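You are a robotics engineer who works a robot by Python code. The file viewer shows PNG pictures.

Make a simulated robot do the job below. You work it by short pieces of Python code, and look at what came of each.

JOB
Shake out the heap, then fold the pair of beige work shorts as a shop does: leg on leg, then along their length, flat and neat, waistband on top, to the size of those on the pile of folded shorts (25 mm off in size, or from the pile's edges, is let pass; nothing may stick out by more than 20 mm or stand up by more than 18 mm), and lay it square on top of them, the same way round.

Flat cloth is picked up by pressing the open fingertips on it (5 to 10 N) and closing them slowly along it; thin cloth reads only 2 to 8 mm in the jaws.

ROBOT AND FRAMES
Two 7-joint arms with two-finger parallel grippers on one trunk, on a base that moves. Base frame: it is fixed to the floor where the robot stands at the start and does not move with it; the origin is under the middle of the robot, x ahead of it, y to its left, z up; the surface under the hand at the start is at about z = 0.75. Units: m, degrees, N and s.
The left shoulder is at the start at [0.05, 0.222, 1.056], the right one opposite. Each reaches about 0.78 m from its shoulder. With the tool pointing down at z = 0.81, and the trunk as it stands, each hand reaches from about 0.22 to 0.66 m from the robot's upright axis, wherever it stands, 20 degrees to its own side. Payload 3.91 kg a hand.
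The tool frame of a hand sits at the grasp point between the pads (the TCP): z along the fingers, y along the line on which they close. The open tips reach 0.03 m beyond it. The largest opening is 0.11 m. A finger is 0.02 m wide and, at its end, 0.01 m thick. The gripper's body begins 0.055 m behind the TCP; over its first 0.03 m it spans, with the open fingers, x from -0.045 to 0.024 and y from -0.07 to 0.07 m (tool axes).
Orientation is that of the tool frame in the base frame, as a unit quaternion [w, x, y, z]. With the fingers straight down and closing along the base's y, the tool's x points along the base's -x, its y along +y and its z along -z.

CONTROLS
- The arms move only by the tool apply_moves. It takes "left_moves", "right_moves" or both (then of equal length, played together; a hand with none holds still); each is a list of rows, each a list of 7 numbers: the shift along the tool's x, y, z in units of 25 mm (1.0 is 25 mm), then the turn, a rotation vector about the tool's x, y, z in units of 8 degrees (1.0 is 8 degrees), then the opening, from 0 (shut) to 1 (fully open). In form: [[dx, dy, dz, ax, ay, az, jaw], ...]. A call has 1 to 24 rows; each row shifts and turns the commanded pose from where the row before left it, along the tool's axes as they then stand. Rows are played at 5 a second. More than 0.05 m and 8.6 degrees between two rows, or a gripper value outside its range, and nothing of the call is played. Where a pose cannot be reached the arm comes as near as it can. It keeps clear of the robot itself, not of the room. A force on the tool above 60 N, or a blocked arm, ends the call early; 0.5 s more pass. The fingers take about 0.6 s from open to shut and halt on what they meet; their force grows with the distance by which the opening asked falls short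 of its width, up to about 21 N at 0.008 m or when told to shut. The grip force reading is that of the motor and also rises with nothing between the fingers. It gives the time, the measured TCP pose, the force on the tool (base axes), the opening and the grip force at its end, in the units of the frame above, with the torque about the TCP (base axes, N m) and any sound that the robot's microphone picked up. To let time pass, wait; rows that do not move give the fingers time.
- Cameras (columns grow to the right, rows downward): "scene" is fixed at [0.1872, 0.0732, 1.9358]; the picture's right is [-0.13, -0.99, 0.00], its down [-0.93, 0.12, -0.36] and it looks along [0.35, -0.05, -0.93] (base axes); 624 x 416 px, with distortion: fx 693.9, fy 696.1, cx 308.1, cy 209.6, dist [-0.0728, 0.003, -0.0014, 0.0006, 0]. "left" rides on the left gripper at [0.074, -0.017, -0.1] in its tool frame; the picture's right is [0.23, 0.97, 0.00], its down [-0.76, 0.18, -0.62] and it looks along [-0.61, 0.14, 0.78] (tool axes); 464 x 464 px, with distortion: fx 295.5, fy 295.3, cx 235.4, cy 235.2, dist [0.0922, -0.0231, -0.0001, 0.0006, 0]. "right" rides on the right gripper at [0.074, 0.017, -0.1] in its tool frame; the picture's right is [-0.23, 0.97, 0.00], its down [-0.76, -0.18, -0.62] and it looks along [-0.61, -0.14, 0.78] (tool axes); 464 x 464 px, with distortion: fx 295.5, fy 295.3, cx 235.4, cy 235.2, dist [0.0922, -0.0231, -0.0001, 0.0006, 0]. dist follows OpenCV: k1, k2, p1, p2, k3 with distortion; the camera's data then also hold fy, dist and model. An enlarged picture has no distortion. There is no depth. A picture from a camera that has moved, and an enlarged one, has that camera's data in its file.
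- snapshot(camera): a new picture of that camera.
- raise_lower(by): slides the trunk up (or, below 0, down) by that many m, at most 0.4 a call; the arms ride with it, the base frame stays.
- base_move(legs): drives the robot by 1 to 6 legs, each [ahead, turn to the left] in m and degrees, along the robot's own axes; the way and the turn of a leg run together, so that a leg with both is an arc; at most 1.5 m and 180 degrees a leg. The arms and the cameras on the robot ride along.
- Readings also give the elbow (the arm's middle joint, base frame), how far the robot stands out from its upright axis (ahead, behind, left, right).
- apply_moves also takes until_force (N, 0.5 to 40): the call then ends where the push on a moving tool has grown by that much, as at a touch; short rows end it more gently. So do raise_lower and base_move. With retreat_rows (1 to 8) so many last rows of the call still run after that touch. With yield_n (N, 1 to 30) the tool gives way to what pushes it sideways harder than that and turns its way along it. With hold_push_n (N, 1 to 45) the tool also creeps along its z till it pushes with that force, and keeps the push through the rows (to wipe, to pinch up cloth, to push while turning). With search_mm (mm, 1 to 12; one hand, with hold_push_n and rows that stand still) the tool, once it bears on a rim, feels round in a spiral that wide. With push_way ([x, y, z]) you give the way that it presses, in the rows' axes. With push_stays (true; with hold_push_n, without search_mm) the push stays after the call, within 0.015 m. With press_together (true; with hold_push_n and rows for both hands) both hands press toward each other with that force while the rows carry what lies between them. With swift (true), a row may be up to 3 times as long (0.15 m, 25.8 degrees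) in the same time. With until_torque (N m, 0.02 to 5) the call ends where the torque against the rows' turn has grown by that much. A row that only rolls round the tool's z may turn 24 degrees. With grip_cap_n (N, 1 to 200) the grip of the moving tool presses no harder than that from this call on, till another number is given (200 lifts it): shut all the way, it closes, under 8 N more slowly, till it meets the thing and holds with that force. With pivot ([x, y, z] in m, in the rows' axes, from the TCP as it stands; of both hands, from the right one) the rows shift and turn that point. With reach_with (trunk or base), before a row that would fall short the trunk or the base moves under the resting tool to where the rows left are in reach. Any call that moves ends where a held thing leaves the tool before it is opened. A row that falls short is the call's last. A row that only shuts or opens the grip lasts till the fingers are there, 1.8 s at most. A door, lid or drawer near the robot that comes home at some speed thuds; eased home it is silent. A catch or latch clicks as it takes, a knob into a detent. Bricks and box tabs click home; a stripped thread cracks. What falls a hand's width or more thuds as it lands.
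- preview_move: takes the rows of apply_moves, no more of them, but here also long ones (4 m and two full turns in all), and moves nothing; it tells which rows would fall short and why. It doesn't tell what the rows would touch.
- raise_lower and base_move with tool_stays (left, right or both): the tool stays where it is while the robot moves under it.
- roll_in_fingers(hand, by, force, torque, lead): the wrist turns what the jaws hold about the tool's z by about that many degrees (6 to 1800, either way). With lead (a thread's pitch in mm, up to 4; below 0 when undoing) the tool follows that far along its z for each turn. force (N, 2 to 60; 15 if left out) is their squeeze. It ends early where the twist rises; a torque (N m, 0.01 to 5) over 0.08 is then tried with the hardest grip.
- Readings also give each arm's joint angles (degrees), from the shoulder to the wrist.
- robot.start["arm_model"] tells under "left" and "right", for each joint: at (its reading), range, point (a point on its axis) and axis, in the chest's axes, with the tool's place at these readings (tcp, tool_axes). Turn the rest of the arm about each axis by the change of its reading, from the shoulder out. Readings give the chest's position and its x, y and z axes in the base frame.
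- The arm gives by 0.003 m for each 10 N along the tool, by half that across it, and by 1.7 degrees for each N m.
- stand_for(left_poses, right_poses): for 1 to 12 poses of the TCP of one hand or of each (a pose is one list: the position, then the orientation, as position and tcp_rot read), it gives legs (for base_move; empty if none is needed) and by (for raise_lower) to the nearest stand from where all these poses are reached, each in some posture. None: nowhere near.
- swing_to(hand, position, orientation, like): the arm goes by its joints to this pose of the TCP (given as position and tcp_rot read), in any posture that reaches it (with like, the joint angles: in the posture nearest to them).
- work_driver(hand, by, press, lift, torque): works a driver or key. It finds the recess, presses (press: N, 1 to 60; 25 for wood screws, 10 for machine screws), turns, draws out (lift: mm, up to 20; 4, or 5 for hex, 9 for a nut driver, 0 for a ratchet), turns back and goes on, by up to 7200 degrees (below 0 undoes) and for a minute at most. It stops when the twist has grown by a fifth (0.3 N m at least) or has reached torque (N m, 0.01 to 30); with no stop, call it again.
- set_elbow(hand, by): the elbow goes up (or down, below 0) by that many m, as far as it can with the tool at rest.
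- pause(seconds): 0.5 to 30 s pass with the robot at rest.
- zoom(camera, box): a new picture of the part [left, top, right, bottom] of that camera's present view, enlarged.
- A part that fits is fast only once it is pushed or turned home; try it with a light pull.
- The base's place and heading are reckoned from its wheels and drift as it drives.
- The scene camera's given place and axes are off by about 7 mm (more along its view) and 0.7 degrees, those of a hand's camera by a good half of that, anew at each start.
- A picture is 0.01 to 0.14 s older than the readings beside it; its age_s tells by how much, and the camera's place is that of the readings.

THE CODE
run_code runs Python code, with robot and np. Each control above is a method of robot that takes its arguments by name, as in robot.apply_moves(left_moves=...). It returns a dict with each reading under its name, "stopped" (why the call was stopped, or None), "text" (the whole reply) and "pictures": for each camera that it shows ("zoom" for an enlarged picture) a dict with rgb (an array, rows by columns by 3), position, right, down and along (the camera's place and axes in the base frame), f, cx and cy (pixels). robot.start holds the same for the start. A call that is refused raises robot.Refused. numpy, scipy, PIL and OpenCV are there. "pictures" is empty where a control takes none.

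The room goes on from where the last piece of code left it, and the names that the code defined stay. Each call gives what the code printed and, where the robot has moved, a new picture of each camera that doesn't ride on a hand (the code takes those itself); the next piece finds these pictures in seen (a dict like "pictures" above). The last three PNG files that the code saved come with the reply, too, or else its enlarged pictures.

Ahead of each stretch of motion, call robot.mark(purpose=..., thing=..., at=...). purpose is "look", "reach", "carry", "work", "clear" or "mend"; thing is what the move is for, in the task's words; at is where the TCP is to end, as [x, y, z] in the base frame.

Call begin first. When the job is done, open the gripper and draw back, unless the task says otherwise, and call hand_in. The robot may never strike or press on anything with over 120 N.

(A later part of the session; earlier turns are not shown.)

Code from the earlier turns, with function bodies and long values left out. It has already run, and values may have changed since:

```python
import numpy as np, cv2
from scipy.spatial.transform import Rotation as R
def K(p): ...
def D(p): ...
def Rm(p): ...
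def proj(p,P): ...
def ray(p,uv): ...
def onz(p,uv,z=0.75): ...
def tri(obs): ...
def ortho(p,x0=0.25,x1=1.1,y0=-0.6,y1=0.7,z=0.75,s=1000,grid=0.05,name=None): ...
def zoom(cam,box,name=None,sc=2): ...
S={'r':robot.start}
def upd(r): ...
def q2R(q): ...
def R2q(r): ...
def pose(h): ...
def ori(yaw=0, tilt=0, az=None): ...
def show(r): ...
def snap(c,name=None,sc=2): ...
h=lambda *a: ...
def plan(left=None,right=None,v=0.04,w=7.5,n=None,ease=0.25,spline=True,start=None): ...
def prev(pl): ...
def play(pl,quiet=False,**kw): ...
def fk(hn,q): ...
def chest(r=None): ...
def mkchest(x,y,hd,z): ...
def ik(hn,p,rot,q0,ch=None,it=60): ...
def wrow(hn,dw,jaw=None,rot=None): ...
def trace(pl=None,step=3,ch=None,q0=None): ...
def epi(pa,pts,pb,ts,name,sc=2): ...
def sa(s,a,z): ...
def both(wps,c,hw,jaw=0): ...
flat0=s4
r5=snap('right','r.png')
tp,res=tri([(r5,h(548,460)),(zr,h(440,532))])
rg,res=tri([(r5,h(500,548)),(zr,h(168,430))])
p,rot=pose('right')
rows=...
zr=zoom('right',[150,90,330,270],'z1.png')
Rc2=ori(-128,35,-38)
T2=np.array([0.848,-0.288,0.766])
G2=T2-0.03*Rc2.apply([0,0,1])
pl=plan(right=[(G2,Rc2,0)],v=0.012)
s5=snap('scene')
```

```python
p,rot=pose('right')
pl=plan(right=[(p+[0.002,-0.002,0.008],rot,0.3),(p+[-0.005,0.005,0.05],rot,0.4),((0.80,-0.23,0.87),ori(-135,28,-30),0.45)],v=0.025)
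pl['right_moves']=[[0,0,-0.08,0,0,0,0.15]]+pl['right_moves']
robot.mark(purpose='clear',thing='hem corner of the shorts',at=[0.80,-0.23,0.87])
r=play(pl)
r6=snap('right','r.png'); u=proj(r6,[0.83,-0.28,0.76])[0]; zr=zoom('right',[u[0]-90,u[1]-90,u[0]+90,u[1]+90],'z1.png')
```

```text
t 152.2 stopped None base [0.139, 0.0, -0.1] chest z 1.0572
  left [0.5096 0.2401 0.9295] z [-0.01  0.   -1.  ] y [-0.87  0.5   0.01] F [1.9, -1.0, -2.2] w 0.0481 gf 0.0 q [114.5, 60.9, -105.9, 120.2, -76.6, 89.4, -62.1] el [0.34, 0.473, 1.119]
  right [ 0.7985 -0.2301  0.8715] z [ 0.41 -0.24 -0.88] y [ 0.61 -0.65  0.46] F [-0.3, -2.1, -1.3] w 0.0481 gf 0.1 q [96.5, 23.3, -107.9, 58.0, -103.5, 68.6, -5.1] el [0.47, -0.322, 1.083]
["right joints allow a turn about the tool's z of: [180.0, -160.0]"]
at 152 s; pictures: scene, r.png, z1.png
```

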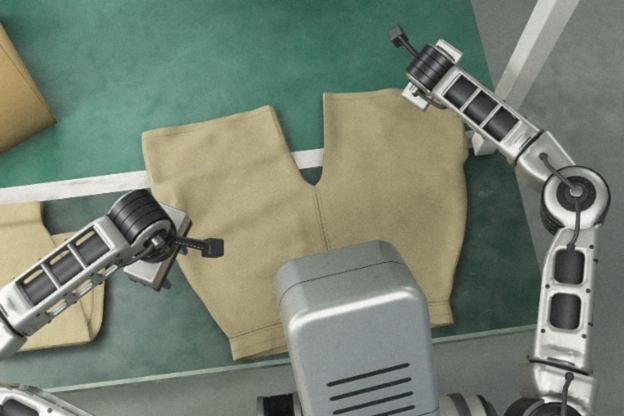

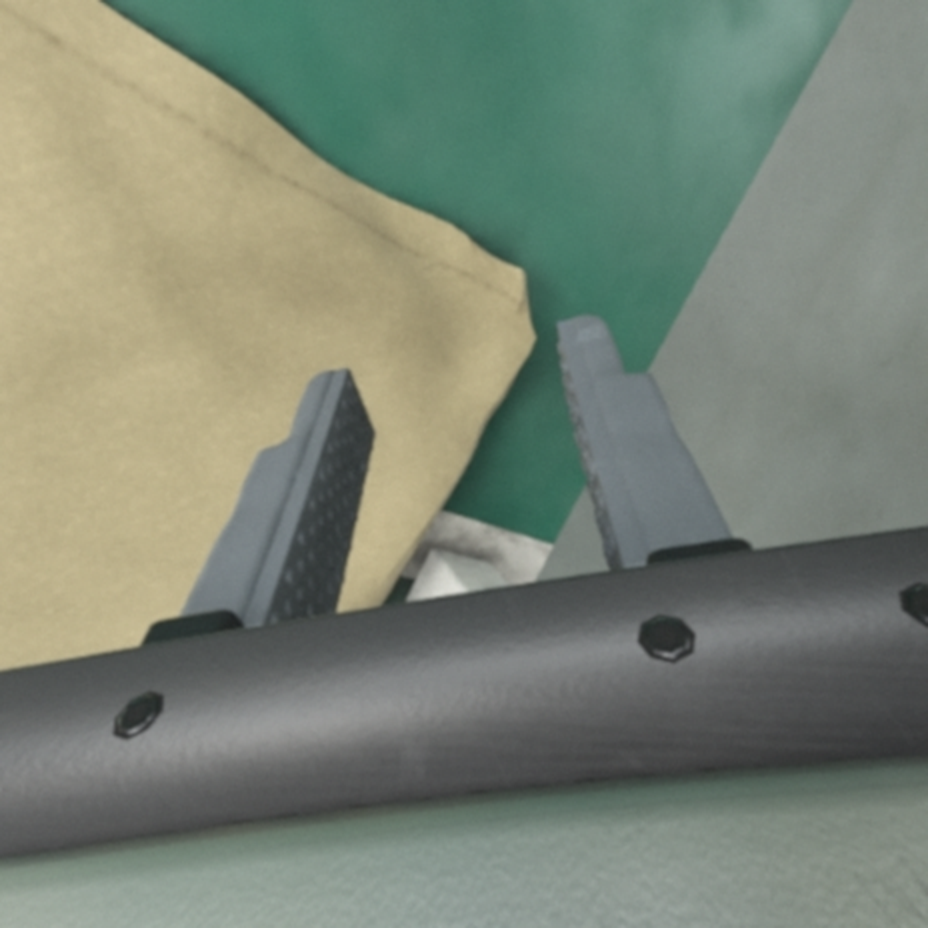

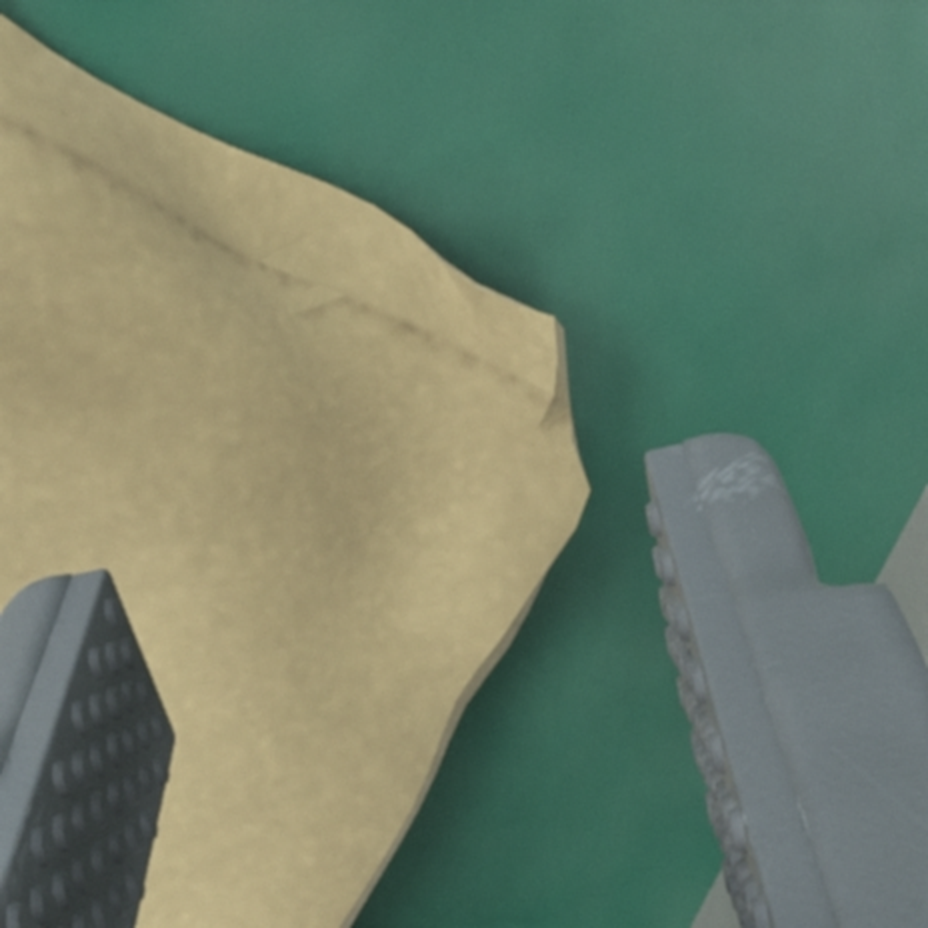

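```python
print('right hem corner',np.round(onz(zr,[h(560,320),h(590,490),h(460,705),h(380,210),h(0,15)],0.757),3))
rh0=r6
pl=plan(left=[((0.68,0.28,0.92),ori(125,10,0),0.42),((0.79,0.283,0.85),ori(180,20,0),0.42)],
        right=[((0.58,-0.06,0.91),ori(-160,12,-10),0.42),((0.405,0.15,0.85),ori(-180,0,0),0.42)],v=0.042)
prev(pl); trace(step=5)
robot.mark(purpose='reach',thing='left side of the shorts, at hem and waistband',at=[0.802,0.283,0.782])
r=play(pl)
l5=snap('left','l.png'); r5=snap('right','r.png'); s5=snap('scene'); ortho(s5,x0=0.28,x1=1.0,y0=-0.42,y1=0.55,s=1300,name='o.png')
```

```text
right hem corner [[ 0.855 -0.286  0.757]
 [ 0.835 -0.305  0.757]
 [ 0.794 -0.301  0.757]
 [ 0.855 -0.252  0.757]
 [ 0.851 -0.195  0.757]]
20 rows: every row is in reach
left 0 [0.51 0.24 0.93] [ 115.   61. -106.  120.  -77.   89.  -62.] 0.0 0.0 [0.34 0.47 1.12]
left 5 [0.58 0.26 0.93] [ 111.   58. -105.  106.  -80.   87.  -48.] 0.0 0.0 [0.36 0.46 1.11]
left 10 [0.67 0.28 0.92] [ 104.   49. -101.   86.  -86.   83.  -23.] 0.0 0.0 [0.39 0.44 1.1 ]
left 15 [0.75 0.28 0.89] [ 95.  41. -96.  68. -91.  74.   4.] 0.0 0.0 [0.43 0.4  1.08]
left 20 [0.79 0.28 0.85] [ 88.  33. -93.  55. -97.  67.  23.] 0.0 0.0 [0.45 0.37 1.05]
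right 0 [ 0.8  -0.23  0.87] [  95.   24. -105.   58. -106.   70.   -5.] 0.0 0.0 [ 0.47 -0.32  1.08]
right 5 [ 0.72 -0.18  0.9 ] [  99.   30. -100.   81. -103.   82.   18.] 0.0 0.0 [ 0.46 -0.35  1.09]
right 10 [ 0.6  -0.07  0.91] [ 105.   26. -101.  102.  -91.   83.   54.] 0.0 0.0 [ 0.46 -0.34  1.12]
right 15 [0.48 0.05 0.89] [ 106.    5. -100.  105.  -82.   80.   89.] 0.0 0.0 [ 0.48 -0.23  1.13]
right 20 [0.4  0.15 0.85] [ 91. -14. -94.  94. -89.  85. 108.] 0.0 0.0 [ 0.47 -0.13  1.06]
t 156.8 stopped None base [0.139, 0.0, -0.1] chest z 1.0583
  left [0.79   0.283  0.8503] z [ 0.34  0.   -0.94] y [ 0. -1.  0.] F [1.5, -0.6, 1.4] w 0.0451 gf 0.0 q [94.7, 32.6, -107.4, 55.1, -86.2, 61.4, 23.7] el [0.452, 0.366, 1.074]
  right [0.4069 0.1515 0.8523] z [-0.01  0.   -1.  ] y [-0. -1.  0.] F [0.0, -0.5, -0.1] w 0.0451 gf 0.2 q [97.2, -15.0, -98.0, 92.9, -83.2, 79.8, 106.9] el [0.471, -0.126, 1.091]
["left joints allow a turn about the tool's z of: [190.0, -150.0]", "right joints allow a turn about the tool's z of: [70.0, -280.0]"]
at 157 s; pictures: scene, l.png, r.png, o.png
```

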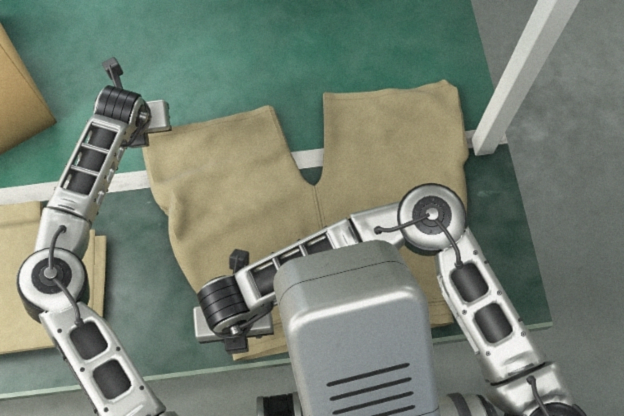

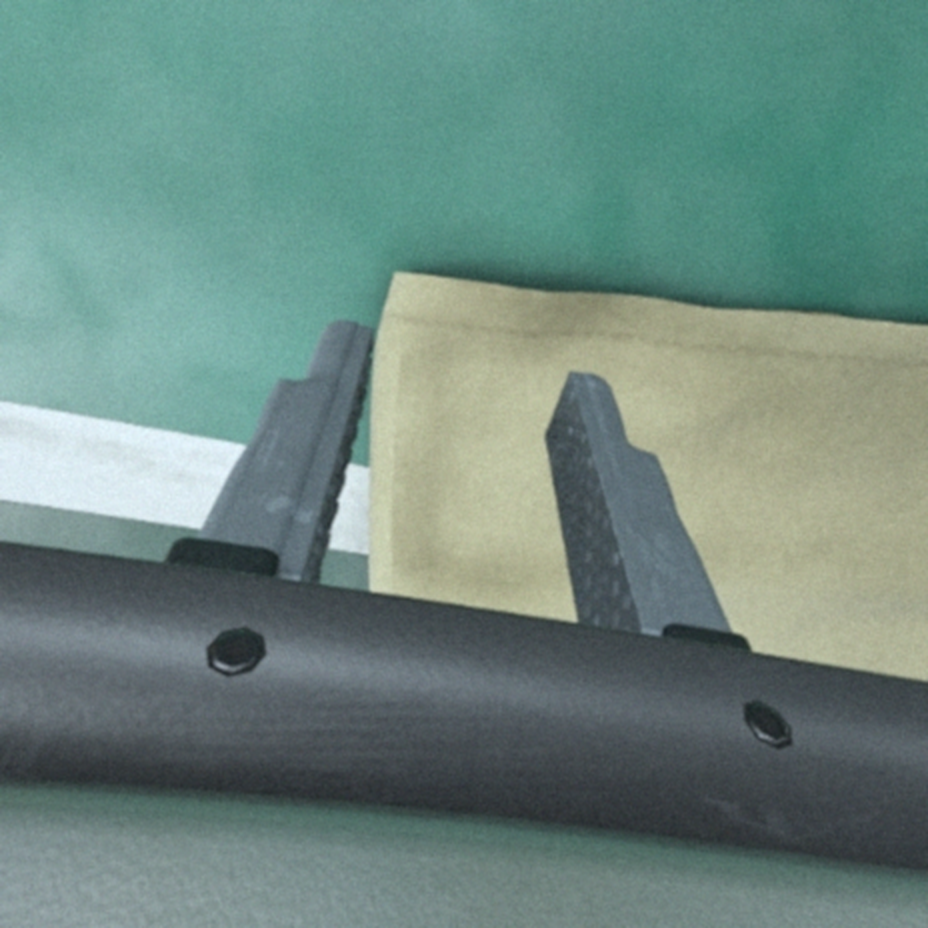

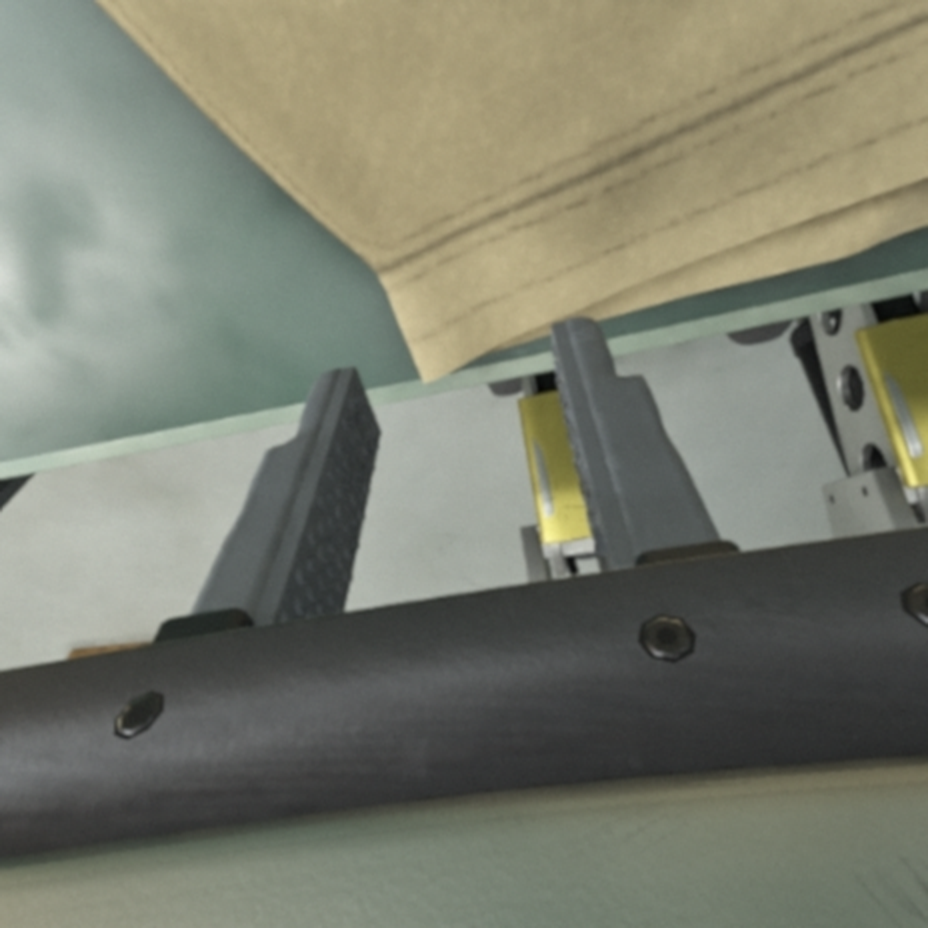

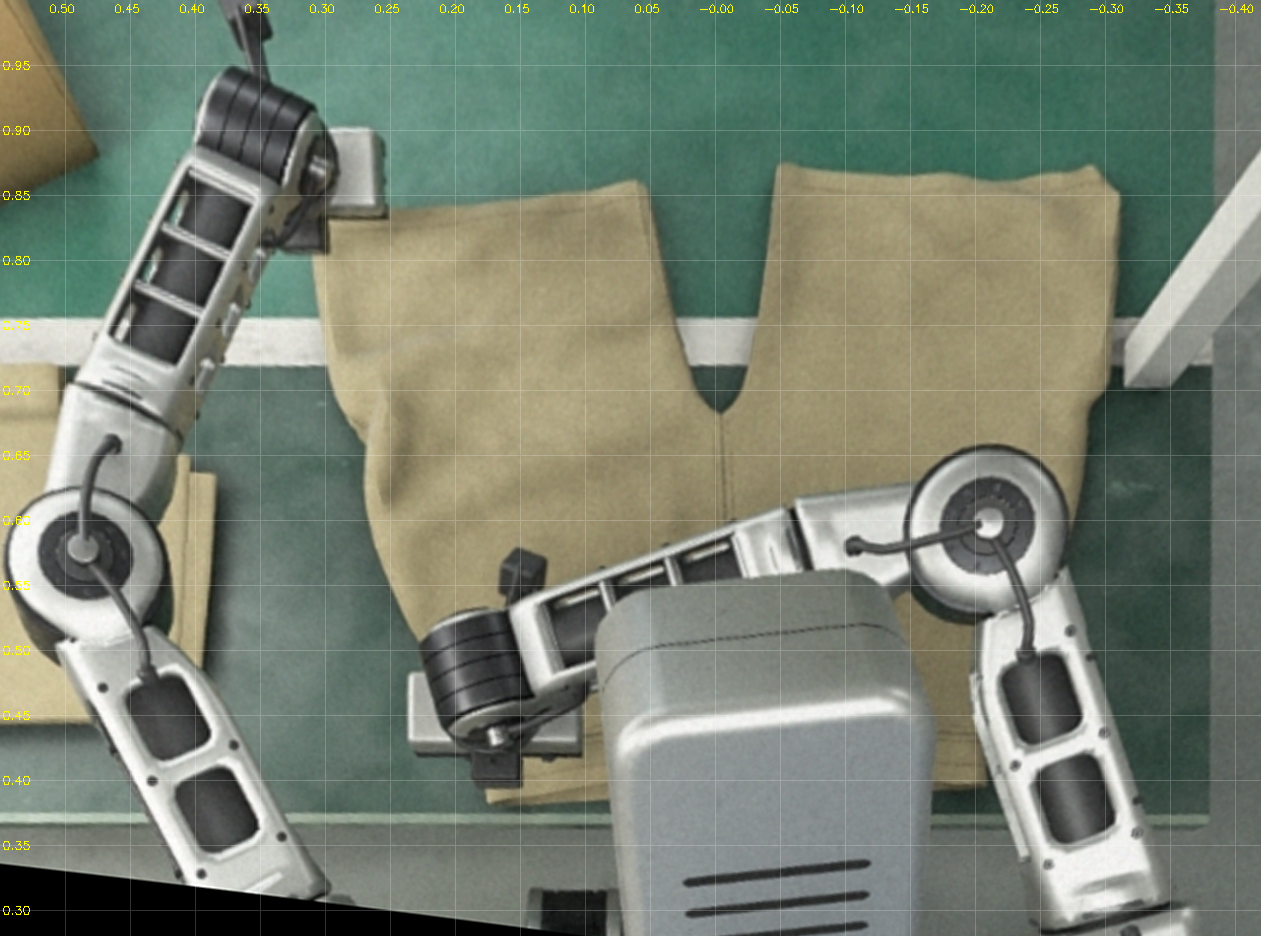

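```python
print('hem corner / side', np.round(onz(l5,[h(396,271),h(376,335),h(370,450),h(370,590),h(640,296)],0.756),4))
print('waist corner / seam end / side / edge', np.round(onz(r5,[h(424,381),h(380,273),h(240,145),h(600,318),h(920,225)],0.754),4))
print('table edge',np.round(onz(r5,[h(100,452),h(800,305)],0.75),4))
zs=zoom('scene',[290,60,480,215],'z1.png')
zs2=zoom('scene',[400,270,504,340],'z2.png')
zs3=zoom('scene',[190,300,294,370],'z3.png')
```

```text
hem corner / side [[0.8199 0.3078 0.756 ]
 [0.7979 0.311  0.756 ]
 [0.7563 0.3064 0.756 ]
 [0.6983 0.2967 0.756 ]
 [0.8297 0.2233 0.756 ]]
waist corner / seam end / side / edge [[0.3725 0.1775 0.754 ]
 [0.4155 0.1803 0.754 ]
 [0.4594 0.2077 0.754 ]
 [0.3825 0.1099 0.754 ]
 [0.3889 0.0119 0.754 ]]
table edge [[0.3674 0.3186 0.75  ]
 [0.3683 0.0418 0.75  ]]
at 157 s; pictures: z1.png, z2.png, z3.png
```

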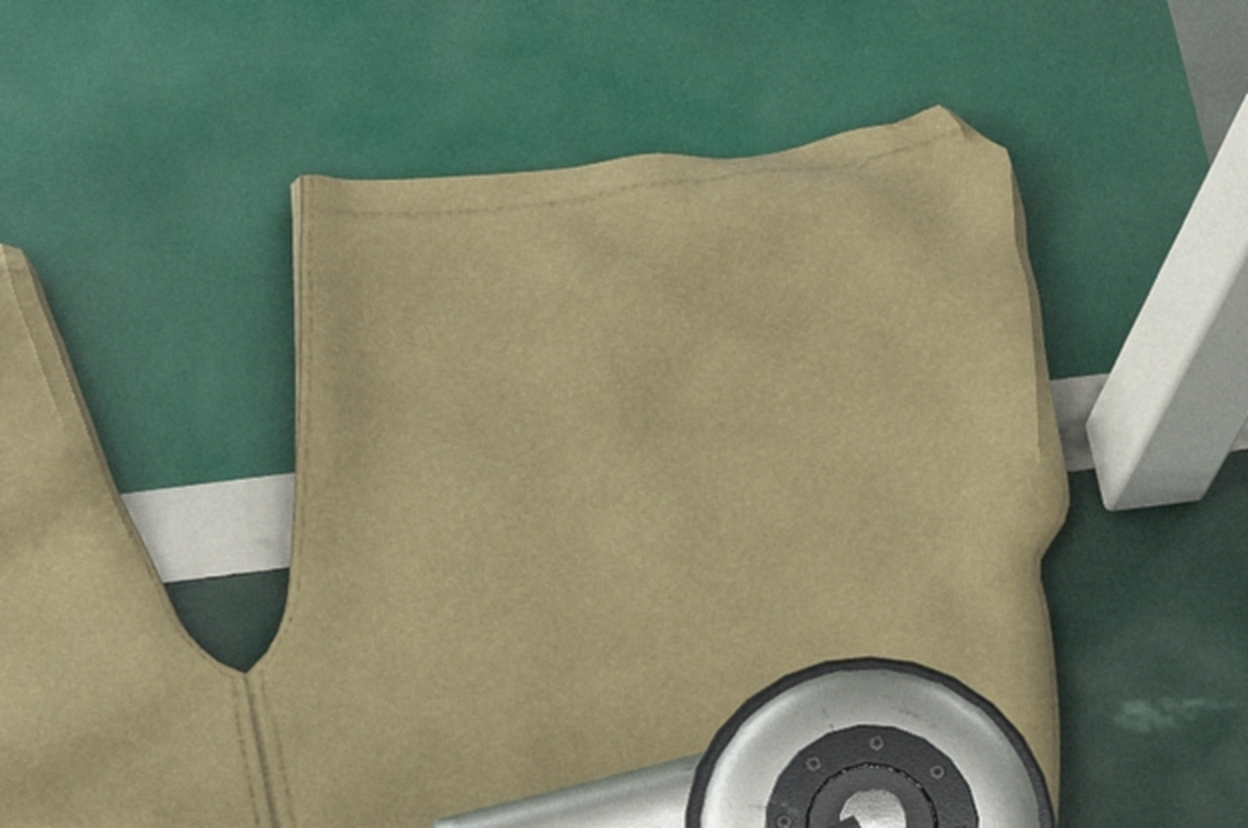

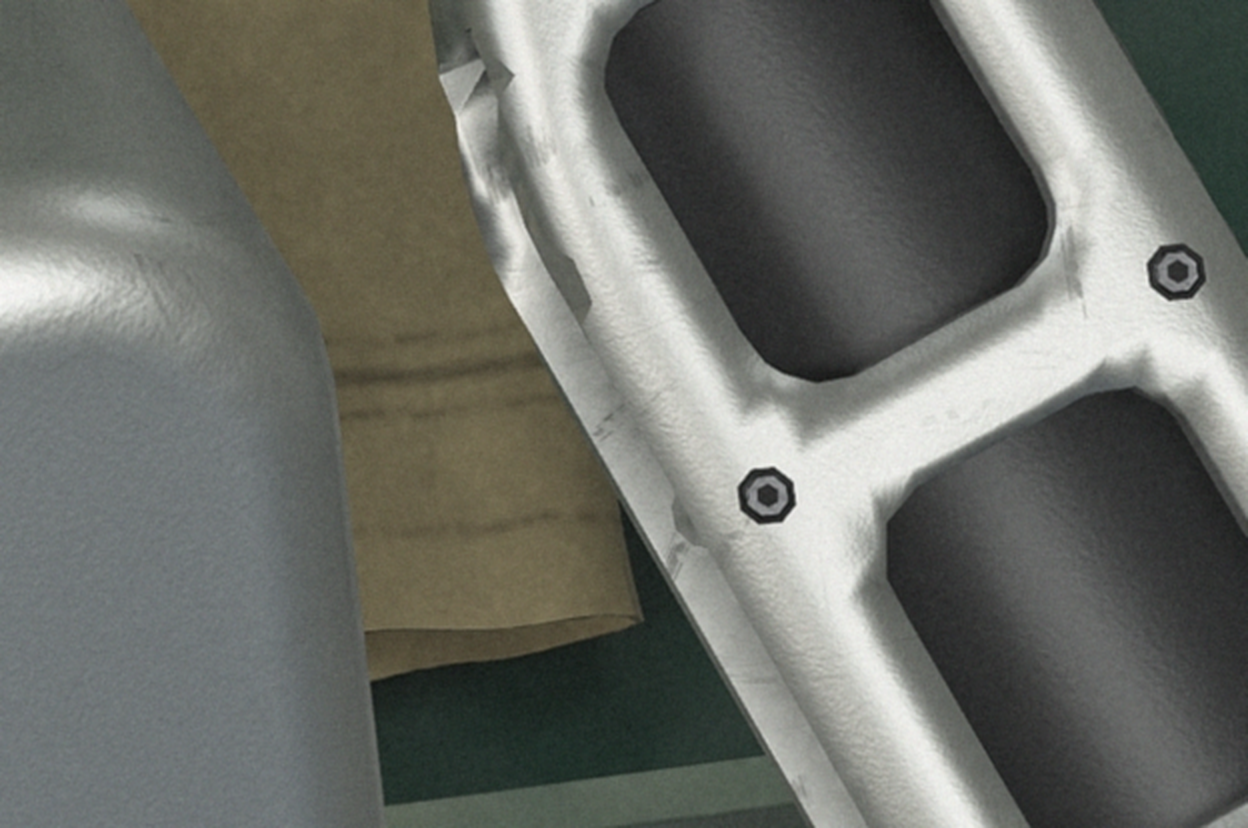

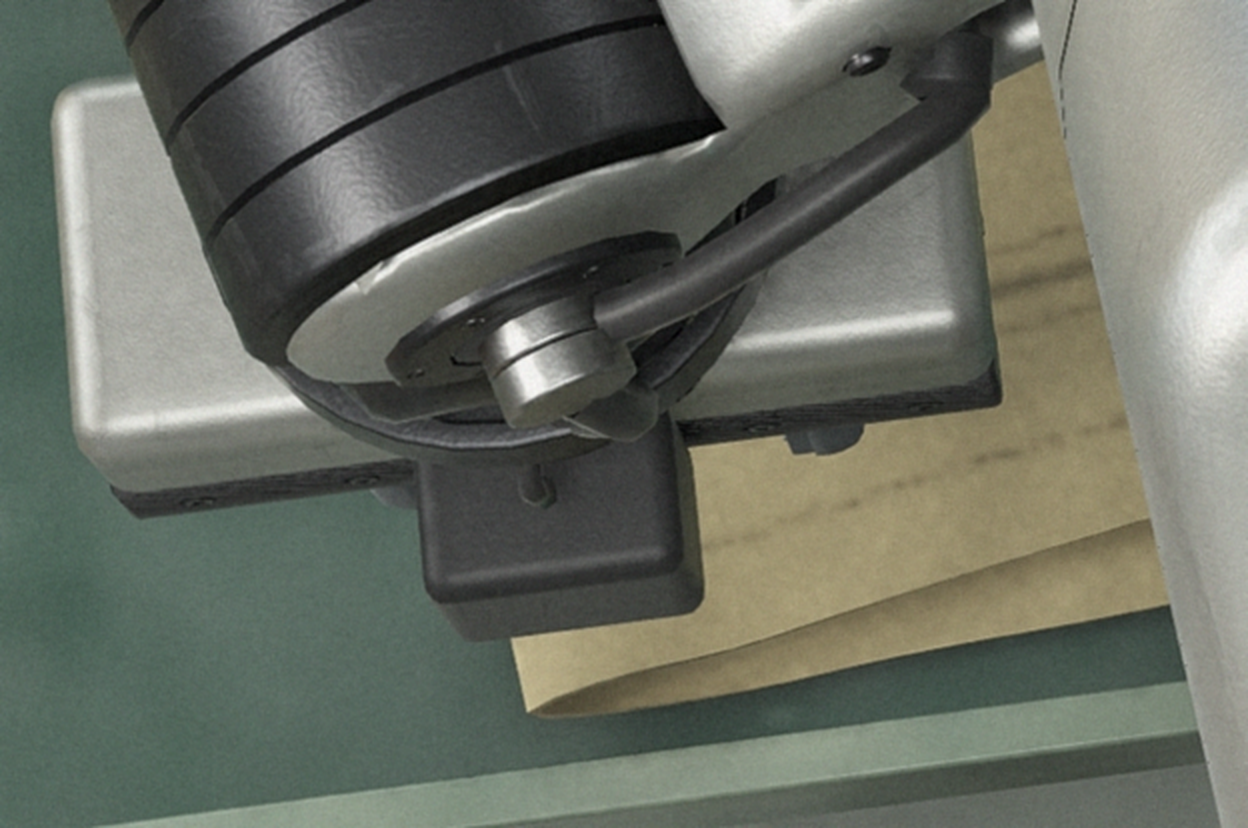

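```python
print('stripe by left cam',np.round(onz(l5,[h(10,403),h(240,444),h(10,501),h(190,526)],0.75),4))
print('stripe by right cam',np.round(onz(rh0,[h(445,511),h(552,543)],0.75),4),'right edge',np.round(onz(rh0,[h(850,2),h(657,368),h(540,580)],0.75),4))
print('stripe by scene',np.round(onz(zs,[h(130,493),h(290,473),h(170,581),h(285,568),h(1060,378)],0.75),4),'right edge',np.round(onz(zs,[h(1168,2),h(1209,158)],0.75),4))
print('edge by scene',np.round(onz(zs3,[h(100,826),h(1180,682)],0.75),4), 'by right', np.round(onz(r5,[h(100,446),h(800,290)],0.75),4))
print('waist corner',tri([(zs3,h(528,712)),(r5,h(424,381))]))
print('hem corner',tri([(flat0,h(284,265)),(l5,h(396,271))]))
print('r hem',tri([(zs,h(938,106)),(zr,h(557,317))]),tri([(zs,h(1007,148)),(zr,h(590,490))]))
print('r waist',np.round(onz(zs2,h(641,620),0.757),4),'crotch',np.round(onz(zs,h(246,672),0.757),4),'inner hem',np.round(onz(zs,h(297,177),0.757),4))
```

```text
stripe by left cam [[0.7475 0.4274 0.75  ]
 [0.7475 0.3533 0.75  ]
 [0.7108 0.4278 0.75  ]
 [0.7113 0.3679 0.75  ]]
stripe by right cam [[ 0.7469 -0.3076  0.75  ]
 [ 0.7476 -0.3763  0.75  ]] right edge [[ 1.0147 -0.3754  0.75  ]
 [ 0.8508 -0.3819  0.75  ]
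 [ 0.7257 -0.3812  0.75  ]]
stripe by scene [[ 0.7546  0.0263  0.75  ]
 [ 0.7549 -0.0311  0.75  ]
 [ 0.7188  0.0167  0.75  ]
 [ 0.7184 -0.0241  0.75  ]
 [ 0.7554 -0.3106  0.75  ]] right edge [[ 0.9045 -0.3845  0.75  ]
 [ 0.837  -0.3844  0.75  ]]
edge by scene [[0.3737 0.237  0.75  ]
 [0.3733 0.0805 0.75  ]] by right [[0.3702 0.3167 0.75  ]
 [0.374  0.0425 0.75  ]]
waist corner (array([0.37912541, 0.17391433, 0.76631234]), [array([-3.1, -0.1]), array([ 1.2, -0.1])])
hem corner (array([0.82069937, 0.30522517, 0.77544486]), [array([-0.9,  0.4]), array([ 3.1, -0.2])])
r hem (array([ 0.85414088, -0.27871641,  0.77613638]), [array([-3.6,  3.7]), array([12.8, -0.4])]) (array([ 0.83612836, -0.30101279,  0.77073044]), [array([-4.2,  4.5]), array([14. , -0.7])])
r waist [[ 0.3937 -0.2071  0.757 ]] crotch [[ 0.678  -0.0046  0.757 ]] inner hem [[ 0.8697 -0.0498  0.757 ]]
at 157 s; pictures: none, as the robot has not moved
```

```python
RC=R.from_rotvec(np.array([0.0015,0.0045,0]))
def fixs(p):
    if abs(p['position'][2]-1.9358)<1e-3 and not p.get('fixed'):
        p=dict(p); p['fixed']=True
        for k in('right','down','along'): p[k]=RC.apply(p[k])
    return p
_snap,_zoom=snap,zoom
snap=lambda c,name=None,sc=2: fixs(_snap(c,name,sc))
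zoom=lambda cam,box,name=None,sc=2: fixs(_zoom(cam,box,name,sc))
zs,zs2,zs3,flat0,s5=map(fixs,(zs,zs2,zs3,flat0,s5))
print('stripe by scene',np.round(onz(zs,[h(130,493),h(170,581),h(1168,2)],0.75),4),np.round(onz(zs3,[h(100,826)],0.75),4))
print('waist corner',tri([(zs3,h(528,712)),(r5,h(424,381))]))
print('hem corner',tri([(flat0,h(284,265)),(l5,h(396,271))]))
print('r hem',tri([(zs,h(938,106)),(zr,h(557,317))]),tri([(zs,h(1007,148)),(zr,h(590,490))]))
print('r waist',np.round(onz(zs2,h(641,620),0.76),4),'crotch',np.round(onz(zs,h(246,672),0.757),4),'inner hem',np.round(onz(zs,h(297,177),0.76),4))
print(np.round(onz(l5,[h(376,335),h(370,450)],0.762),4),np.round(onz(r5,[h(424,381),h(402,327),h(380,273)],0.76),4))
```

```text
stripe by scene [[ 0.7481  0.0282  0.75  ]
 [ 0.7124  0.0186  0.75  ]
 [ 0.8968 -0.3812  0.75  ]] [[0.3683 0.2387 0.75  ]]
waist corner (array([0.37491901, 0.17595534, 0.75854581]), [array([-1.9, -0. ]), array([ 0.7, -0. ])])
hem corner (array([0.82013009, 0.30707422, 0.76504527]), [array([-0.2,  0.1]), array([ 0.6, -0. ])])
r hem (array([ 0.8543691 , -0.28125492,  0.76651657]), [array([-0.9,  0.9]), array([ 3.2, -0.2])]) (array([ 0.83533825, -0.30310119,  0.76294809]), [array([-1.5,  1.6]), array([ 4.9, -0.4])])
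r waist [[ 0.3876 -0.2043  0.76  ]] crotch [[ 0.6717 -0.0027  0.757 ]] inner hem [[ 0.8608 -0.0474  0.76  ]]
[[0.7986 0.3106 0.762 ]
 [0.7581 0.3062 0.762 ]] [[0.3758 0.1762 0.76  ]
 [0.398  0.1777 0.76  ]
 [0.4175 0.1789 0.76  ]]
at 157 s; pictures: none, as the robot has not moved
```

```python
RF=ori(180,17,0); TF=np.array([0.797,0.293,0.763]); GF=TF-0.03*RF.apply([0,0,1])
RN=ori(180,0,0); GN=np.array([0.396,0.160,0.790])
pl=plan(left=[(GF,RF,0.37)],right=[(GN,RN,0.37)],v=0.02)
robot.mark(purpose='reach',thing='left side of the shorts, at hem and waistband',at=list(GF))
r=play(pl)
rows=[[0,0,0,0,0,0,0.37]]*4
r=play({'left_moves':rows,'right_moves':rows},hold_push_n=6)
l6=snap('left','l.png'); r6=snap('right','r.png')
```

```text
t 158.1 stopped None base [0.139, 0.0, -0.1] chest z 1.0583
  left [0.7881 0.2931 0.7912] z [ 0.29 -0.   -0.96] y [ 0. -1.  0.] F [1.6, -0.4, 0.3] w 0.0421 gf 0.0 q [87.6, 29.7, -106.8, 47.0, -84.5, 59.2, 18.5] el [0.458, 0.353, 1.041]
  right [0.3964 0.16   0.7902] z [-0.  0. -1.] y [-0. -1.  0.] F [-0.2, -0.6, 0.9] w 0.041 gf 0.1 q [91.2, -18.6, -105.5, 90.3, -88.8, 74.1, 108.7] el [0.466, -0.109, 1.059]
["left joints allow a turn about the tool's z of: [190.0, -150.0]", "right joints allow a turn about the tool's z of: [60.0, -280.0]"]
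t 159.4 stopped None base [0.139, 0.0001, -0.1] chest z 1.0583
  left [0.7902 0.2928 0.7839] z [ 0.29 -0.   -0.96] y [ 0. -1.  0.] F [1.5, 1.3, 5.0] w 0.0418 gf 0.0 q [86.5, 28.7, -106.5, 44.9, -84.1, 58.6, 17.4] el [0.46, 0.348, 1.036]
  right [0.3959 0.1601 0.7847] z [-0.  0. -1.] y [-0. -1.  0.] F [-0.6, -0.2, 0.7] w 0.041 gf 0.0 q [90.6, -18.8, -106.2, 90.1, -89.3, 73.6, 108.7] el [0.466, -0.108, 1.056]
["left joints allow a turn about the tool's z of: [190.0, -150.0]", "right joints allow a turn about the tool's z of: [60.0, -280.0]"]
at 159 s; pictures: scene, l.png, r.png
```

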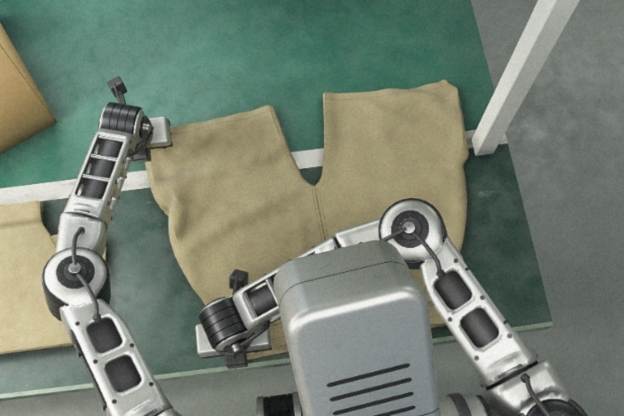

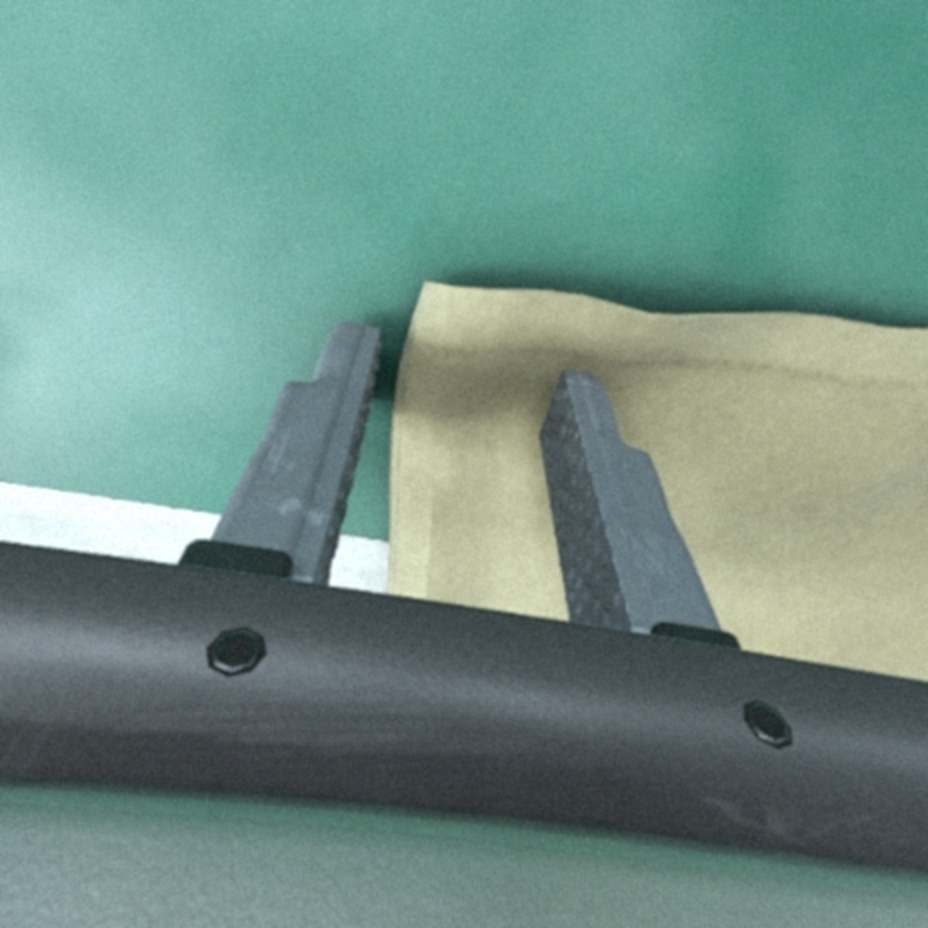

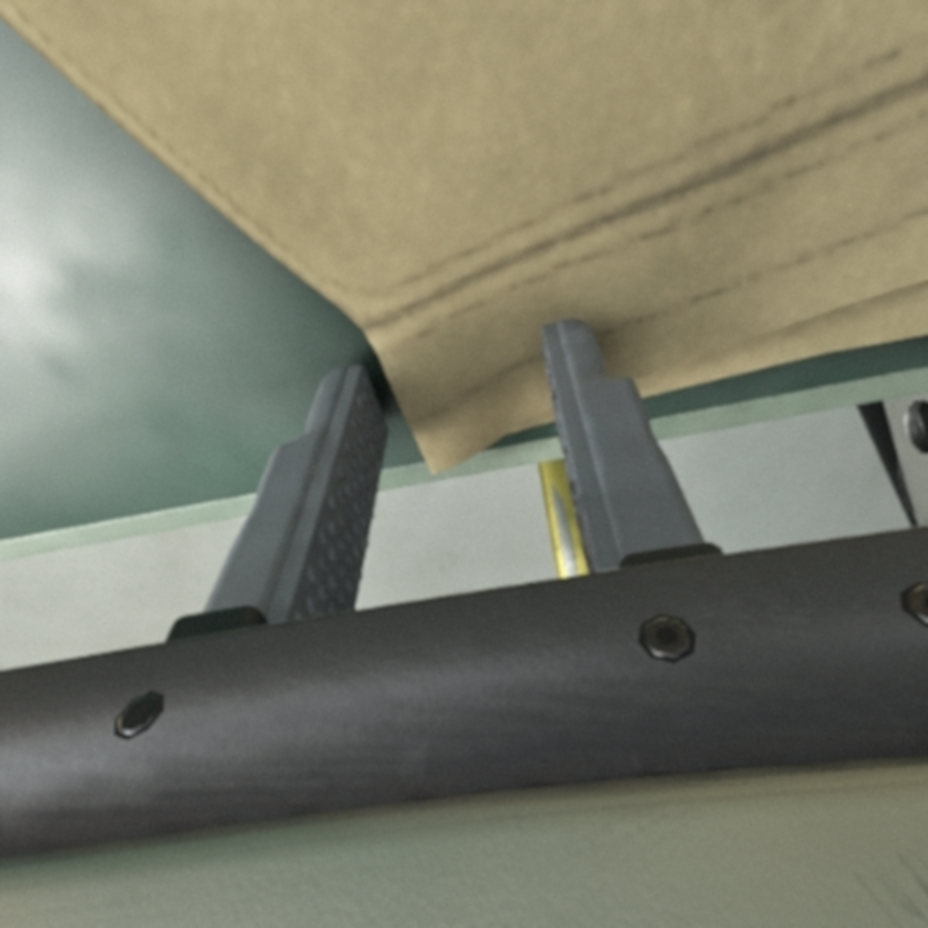

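```python
rows=[[0,0,0,0,0,0,j] for j in (0.37,0.37,0.37,0.32,0.27,0.22,0.17,0.12,0.07,0.03,0,0)]
r=play({'left_moves':rows,'right_moves':rows},hold_push_n=6)
l6=snap('left','l.png'); r6=snap('right','r.png')
```

```text
t 167.3 stopped None base [0.139, 0.0, -0.1] chest z 1.0583
  left [0.791  0.2913 0.7849] z [ 0.29 -0.   -0.96] y [-0.01 -1.    0.  ] F [0.5, -3.6, 6.5] w 0.0086 gf 16.7 q [86.4, 28.4, -106.3, 44.5, -84.0, 58.8, 16.9] el [0.461, 0.347, 1.036]
  right [0.3958 0.1604 0.7829] z [-0.    0.01 -1.  ] y [ 0.   -1.   -0.01] F [-0.7, 1.2, 5.7] w 0.0046 gf 5.6 q [90.4, -18.7, -106.4, 90.2, -89.8, 73.0, 108.7] el [0.466, -0.109, 1.054]
["left joints allow a turn about the tool's z of: [190.0, -150.0]", "right joints allow a turn about the tool's z of: [60.0, -280.0]"]
at 167 s; pictures: scene, l.png, r.png
```

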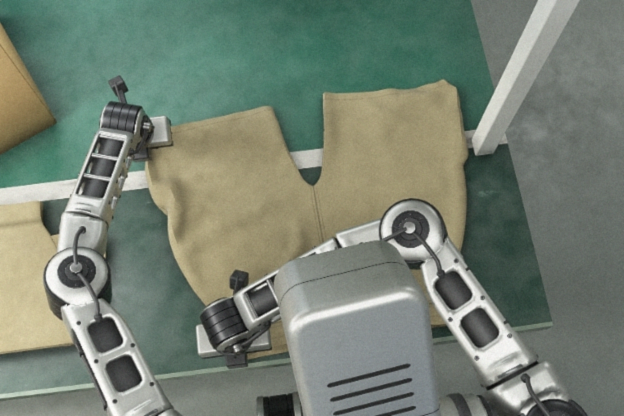

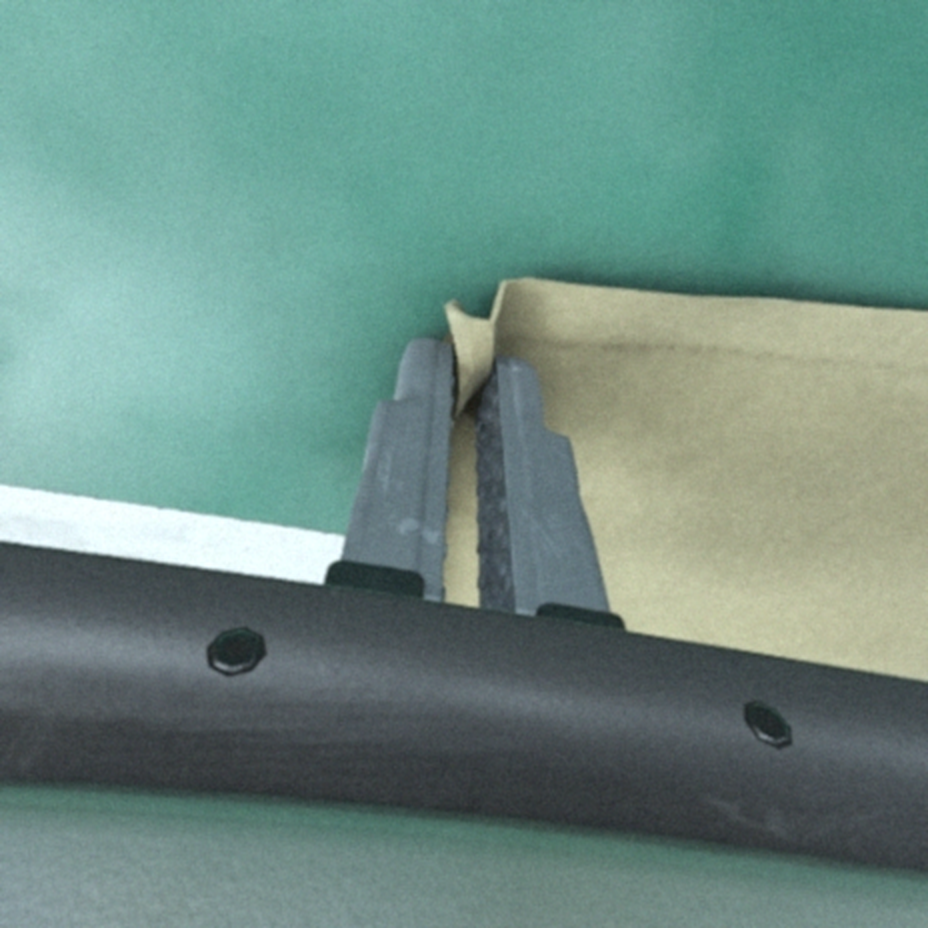

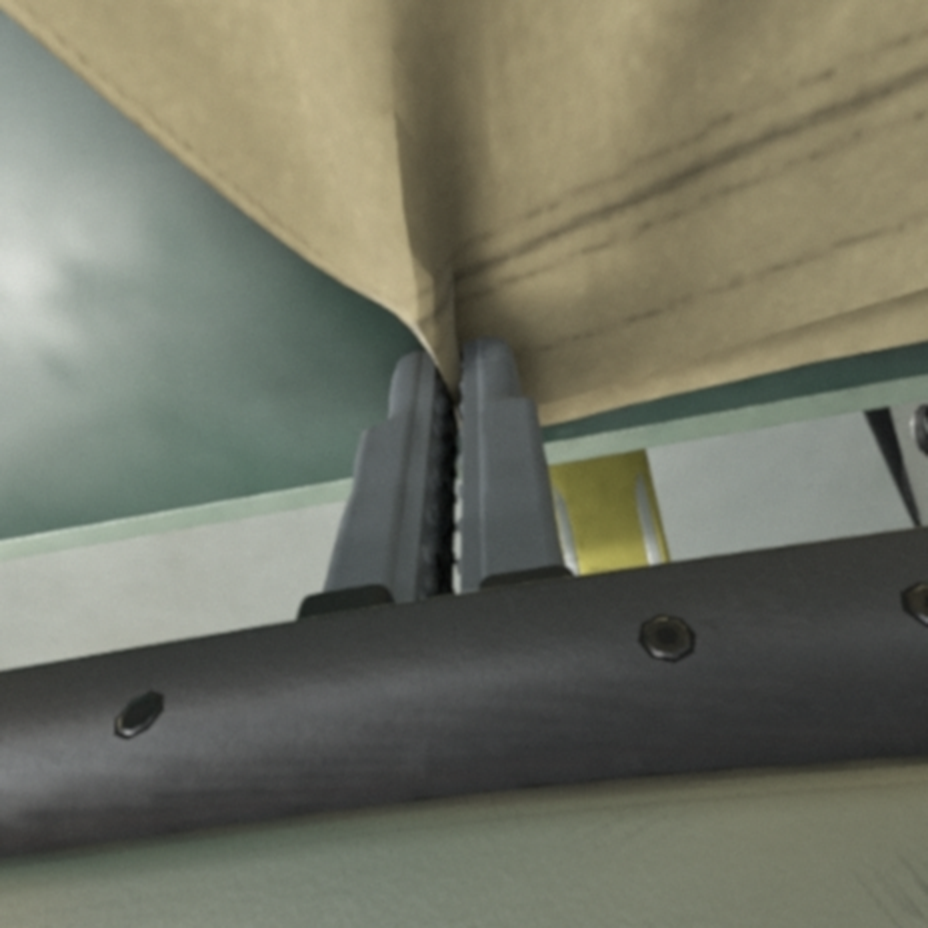

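```python
def tiltv(fx,fy,yaw=180):
    # tool leaned so its tips point fx degrees ahead and fy degrees to the left
    t=np.hypot(fx,fy); return ori(yaw,t,np.degrees(np.arctan2(fy,fx)))
def arcB(th):
    t=np.radians(th); s=th/180
    yn=np.interp(np.cos(t),[-1,0,1],[-0.165,-0.011,0.160]); zn=0.757+0.140*np.sin(t)+0.010*s
    yf=np.interp(np.cos(t),[-1,0,1],[-0.263,0.002,0.291]); zf=0.757+0.232*np.sin(t)+0.010*s
    xn=np.interp(th,[0,60,120,180],[0.396,0.396,0.402,0.407]); xf=np.interp(th,[0,40,90,180],[0.80,0.818,0.829,0.832])
    Rn=tiltv(0.01,np.interp(th,[0,90,180],[0,15,35]))
    Rf=tiltv(np.interp(th,[0,45,85,130,180],[17,30,42,36,30]),np.interp(th,[0,85,130,180],[0,-3,-10,-17]))
    return (np.array([xf,yf,zf])-0.03*Rf.apply([0,0,1]),Rf,0),(np.array([xn,yn,zn])-0.03*Rn.apply([0,0,1]),Rn,0)
A1=[arcB(t) for t in(10,25,40,55,70,85)]; A2=[arcB(t) for t in(100,115,130,145,160,172,180)]
pl1=plan(left=[a[0] for a in A1],right=[a[1] for a in A1],v=0.028); prev(pl1); trace(step=5)
ch2=mkchest(0.139,0,-35,1.058)
qs={}
for hn,k in(('left',0),('right',1)):
    q=S['r'][hn+'_joint angles']
    for a in A1: q=ik(hn,a[k][0],a[k][1],q)[0]
    for hd in(-9,-18,-27,-35): q=ik(hn,A1[-1][k][0],A1[-1][k][1],q,ch=mkchest(0.139,0,hd,1.058))[0]
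    qs[hn]=q
pl2=plan(left=[a[0] for a in A2],right=[a[1] for a in A2],v=0.028,start={'left':A1[-1][0],'right':A1[-1][1]}); trace(step=4,ch=ch2,q0=qs)
print('wrist far end',A2[-1][0][0]-0.19*A2[-1][0][1].apply([0,0,1]))
```

```text
17 rows: every row is in reach
left 0 [0.79 0.29 0.78] [  85.   29. -103.   44.  -87.   60.   17.] 0.0 0.0 [0.46 0.35 1.03]
left 5 [0.8  0.27 0.88] [ 92.  33. -95.  57. -96.  65.  26.] 0.0 0.0 [0.45 0.37 1.06]
left 10 [0.8  0.17 0.97] [  99.   26.  -92.   63. -102.   68.   40.] 0.0 0.0 [0.46 0.34 1.1 ]
left 15 [0.81 0.06 1.01] [ 103.   12.  -94.   60. -107.   67.   53.] 0.0 0.0 [0.48 0.26 1.12]
left 17 [0.81 0.03 1.02] [ 104.    8.  -95.   57. -108.   66.   55.] 0.0 0.0 [0.48 0.24 1.13]
right 0 [0.4  0.16 0.78] [  75.  -16.  -96.   90. -104.   88.  107.] 0.0 0.0 [ 0.46 -0.12  0.99]
right 5 [0.4  0.14 0.84] [ 87. -11. -93.  99. -94.  85. 111.] 0.0 0.0 [ 0.48 -0.15  1.04]
right 10 [0.4  0.08 0.9 ] [100.   3. -91. 115. -84.  77. 112.] 0.0 0.0 [ 0.48 -0.22  1.11]
right 15 [0.4  0.01 0.93] [105.  21. -90. 129. -80.  73. 108.] 0.0 0.0 [ 0.47 -0.31  1.13]
right 17 [ 0.4  -0.    0.93] [105.  25. -90. 132. -79.  72. 106.] 0.0 0.0 [ 0.46 -0.33  1.13]
left 0 [0.81 0.03 1.02] [ 111.   67.  -98.  101. -118.   82.   69.] 0.0 0.0 [0.56 0.3  1.1 ]
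left 4 [ 0.81 -0.04  1.01] [ 109.   55.  -98.   93. -115.   80.   74.] 0.0 0.0 [0.59 0.24 1.12]
left 8 [ 0.81 -0.14  0.98] [ 104.   39.  -98.   78. -113.   74.   78.] 0.0 0.0 [0.6  0.16 1.11]
left 12 [ 0.81 -0.22  0.91] [  95.   25.  -98.   62. -113.   65.   79.] 0.0 0.0 [0.6  0.08 1.08]
left 16 [ 0.82 -0.25  0.82] [  85.   17.  -98.   48. -113.   53.   76.] 0.0 0.0 [0.58 0.05 1.03]
left 18 [ 0.82 -0.25  0.79] [  82.   16.  -98.   44. -112.   50.   75.] 0.0 0.0 [0.58 0.04 1.01]
right 0 [ 0.4  -0.    0.93] [107.  -7. -90. 106. -71.  70.  76.] 0.0 0.0 [ 0.31 -0.32  1.14]
right 4 [ 0.4  -0.05  0.93] [104.   2. -91. 110. -71.  69.  71.] 0.0 0.0 [ 0.29 -0.37  1.13]
right 8 [ 0.4  -0.11  0.91] [ 97.  16. -92. 114. -73.  67.  60.] 0.0 0.0 [ 0.25 -0.43  1.09]
right 12 [ 0.4  -0.16  0.86] [ 87.  26. -93. 113. -75.  66.  48.] 0.0 0.0 [ 0.21 -0.46  1.04]
right 16 [ 0.41 -0.18  0.81] [ 77.  31. -92. 109. -77.  63.  36.] 0.0 0.0 [ 0.19 -0.47  1.  ]
right 18 [ 0.41 -0.18  0.79] [ 73.  31. -92. 107. -78.  63.  33.] 0.0 0.0 [ 0.18 -0.47  0.98]
wrist far end [ 0.72363698 -0.20159429  0.94834716]
at 167 s; pictures: scene
```

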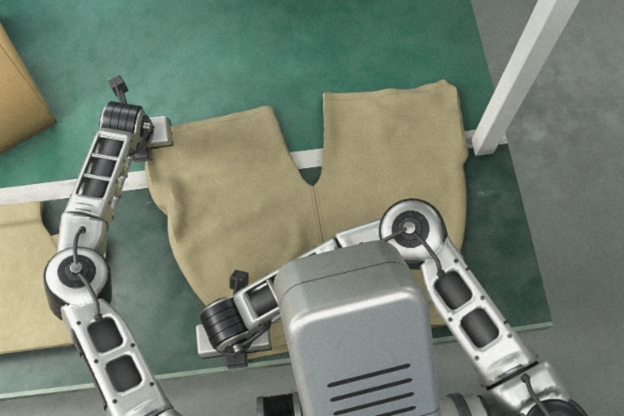

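```python
def postclear(p,rot):
    g=np.array([[x,y,z] for x in(-0.045,0,0.024) for y in(-0.07,0,0.07) for z in(-0.055,-0.085,-0.12)])
    P=p+rot.apply(g); dx=np.maximum(0,np.maximum(0.695-P[:,0],P[:,0]-0.733)); dy=np.maximum(0,np.maximum(-0.35-P[:,1],P[:,1]+0.312))
    return np.hypot(dx,dy).min()
print([round(postclear(a[0][0],a[0][1]),3) for a in A2])
robot.mark(purpose='work',thing='fold the shorts leg on leg',at=list(A2[-1][0][0]))
pl1=plan(left=[a[0] for a in A1],right=[a[1] for a in A1],v=0.028)
r=play(pl1)
l6=snap('left','l.png'); r6=snap('right','r.png'); s6=snap('scene'); ortho(s6,x0=0.28,x1=1.0,y0=-0.42,y1=0.55,s=1300,name='o.png')
```

```text
[np.float64(0.204), np.float64(0.141), np.float64(0.086), np.float64(0.043), np.float64(0.017), np.float64(0.011), np.float64(0.011)]
t 171.2 stopped None base [0.139, 0.0, -0.1] chest z 1.0576
  left [0.8101 0.0303 1.0115] z [ 0.67 -0.04 -0.75] y [-0.01 -1.    0.05] F [2.6, 0.1, 0.5] w 0.003 gf 4.9 q [108.4, 6.7, -105.1, 56.6, -99.6, 61.0, 56.5] el [0.475, 0.238, 1.147]
  right [ 0.3974 -0.0034  0.928 ] z [ 0.    0.24 -0.97] y [-0.   -0.97 -0.24] F [1.4, 1.5, -0.2] w 0.0038 gf 3.7 q [101.5, 25.0, -87.0, 132.0, -81.4, 75.7, 107.9] el [0.463, -0.33, 1.114]
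["left joints allow a turn about the tool's z of: [220.0, -120.0]", "right joints allow a turn about the tool's z of: [150.0, -280.0]"]
at 172 s; pictures: scene, l.png, r.png, o.png
```

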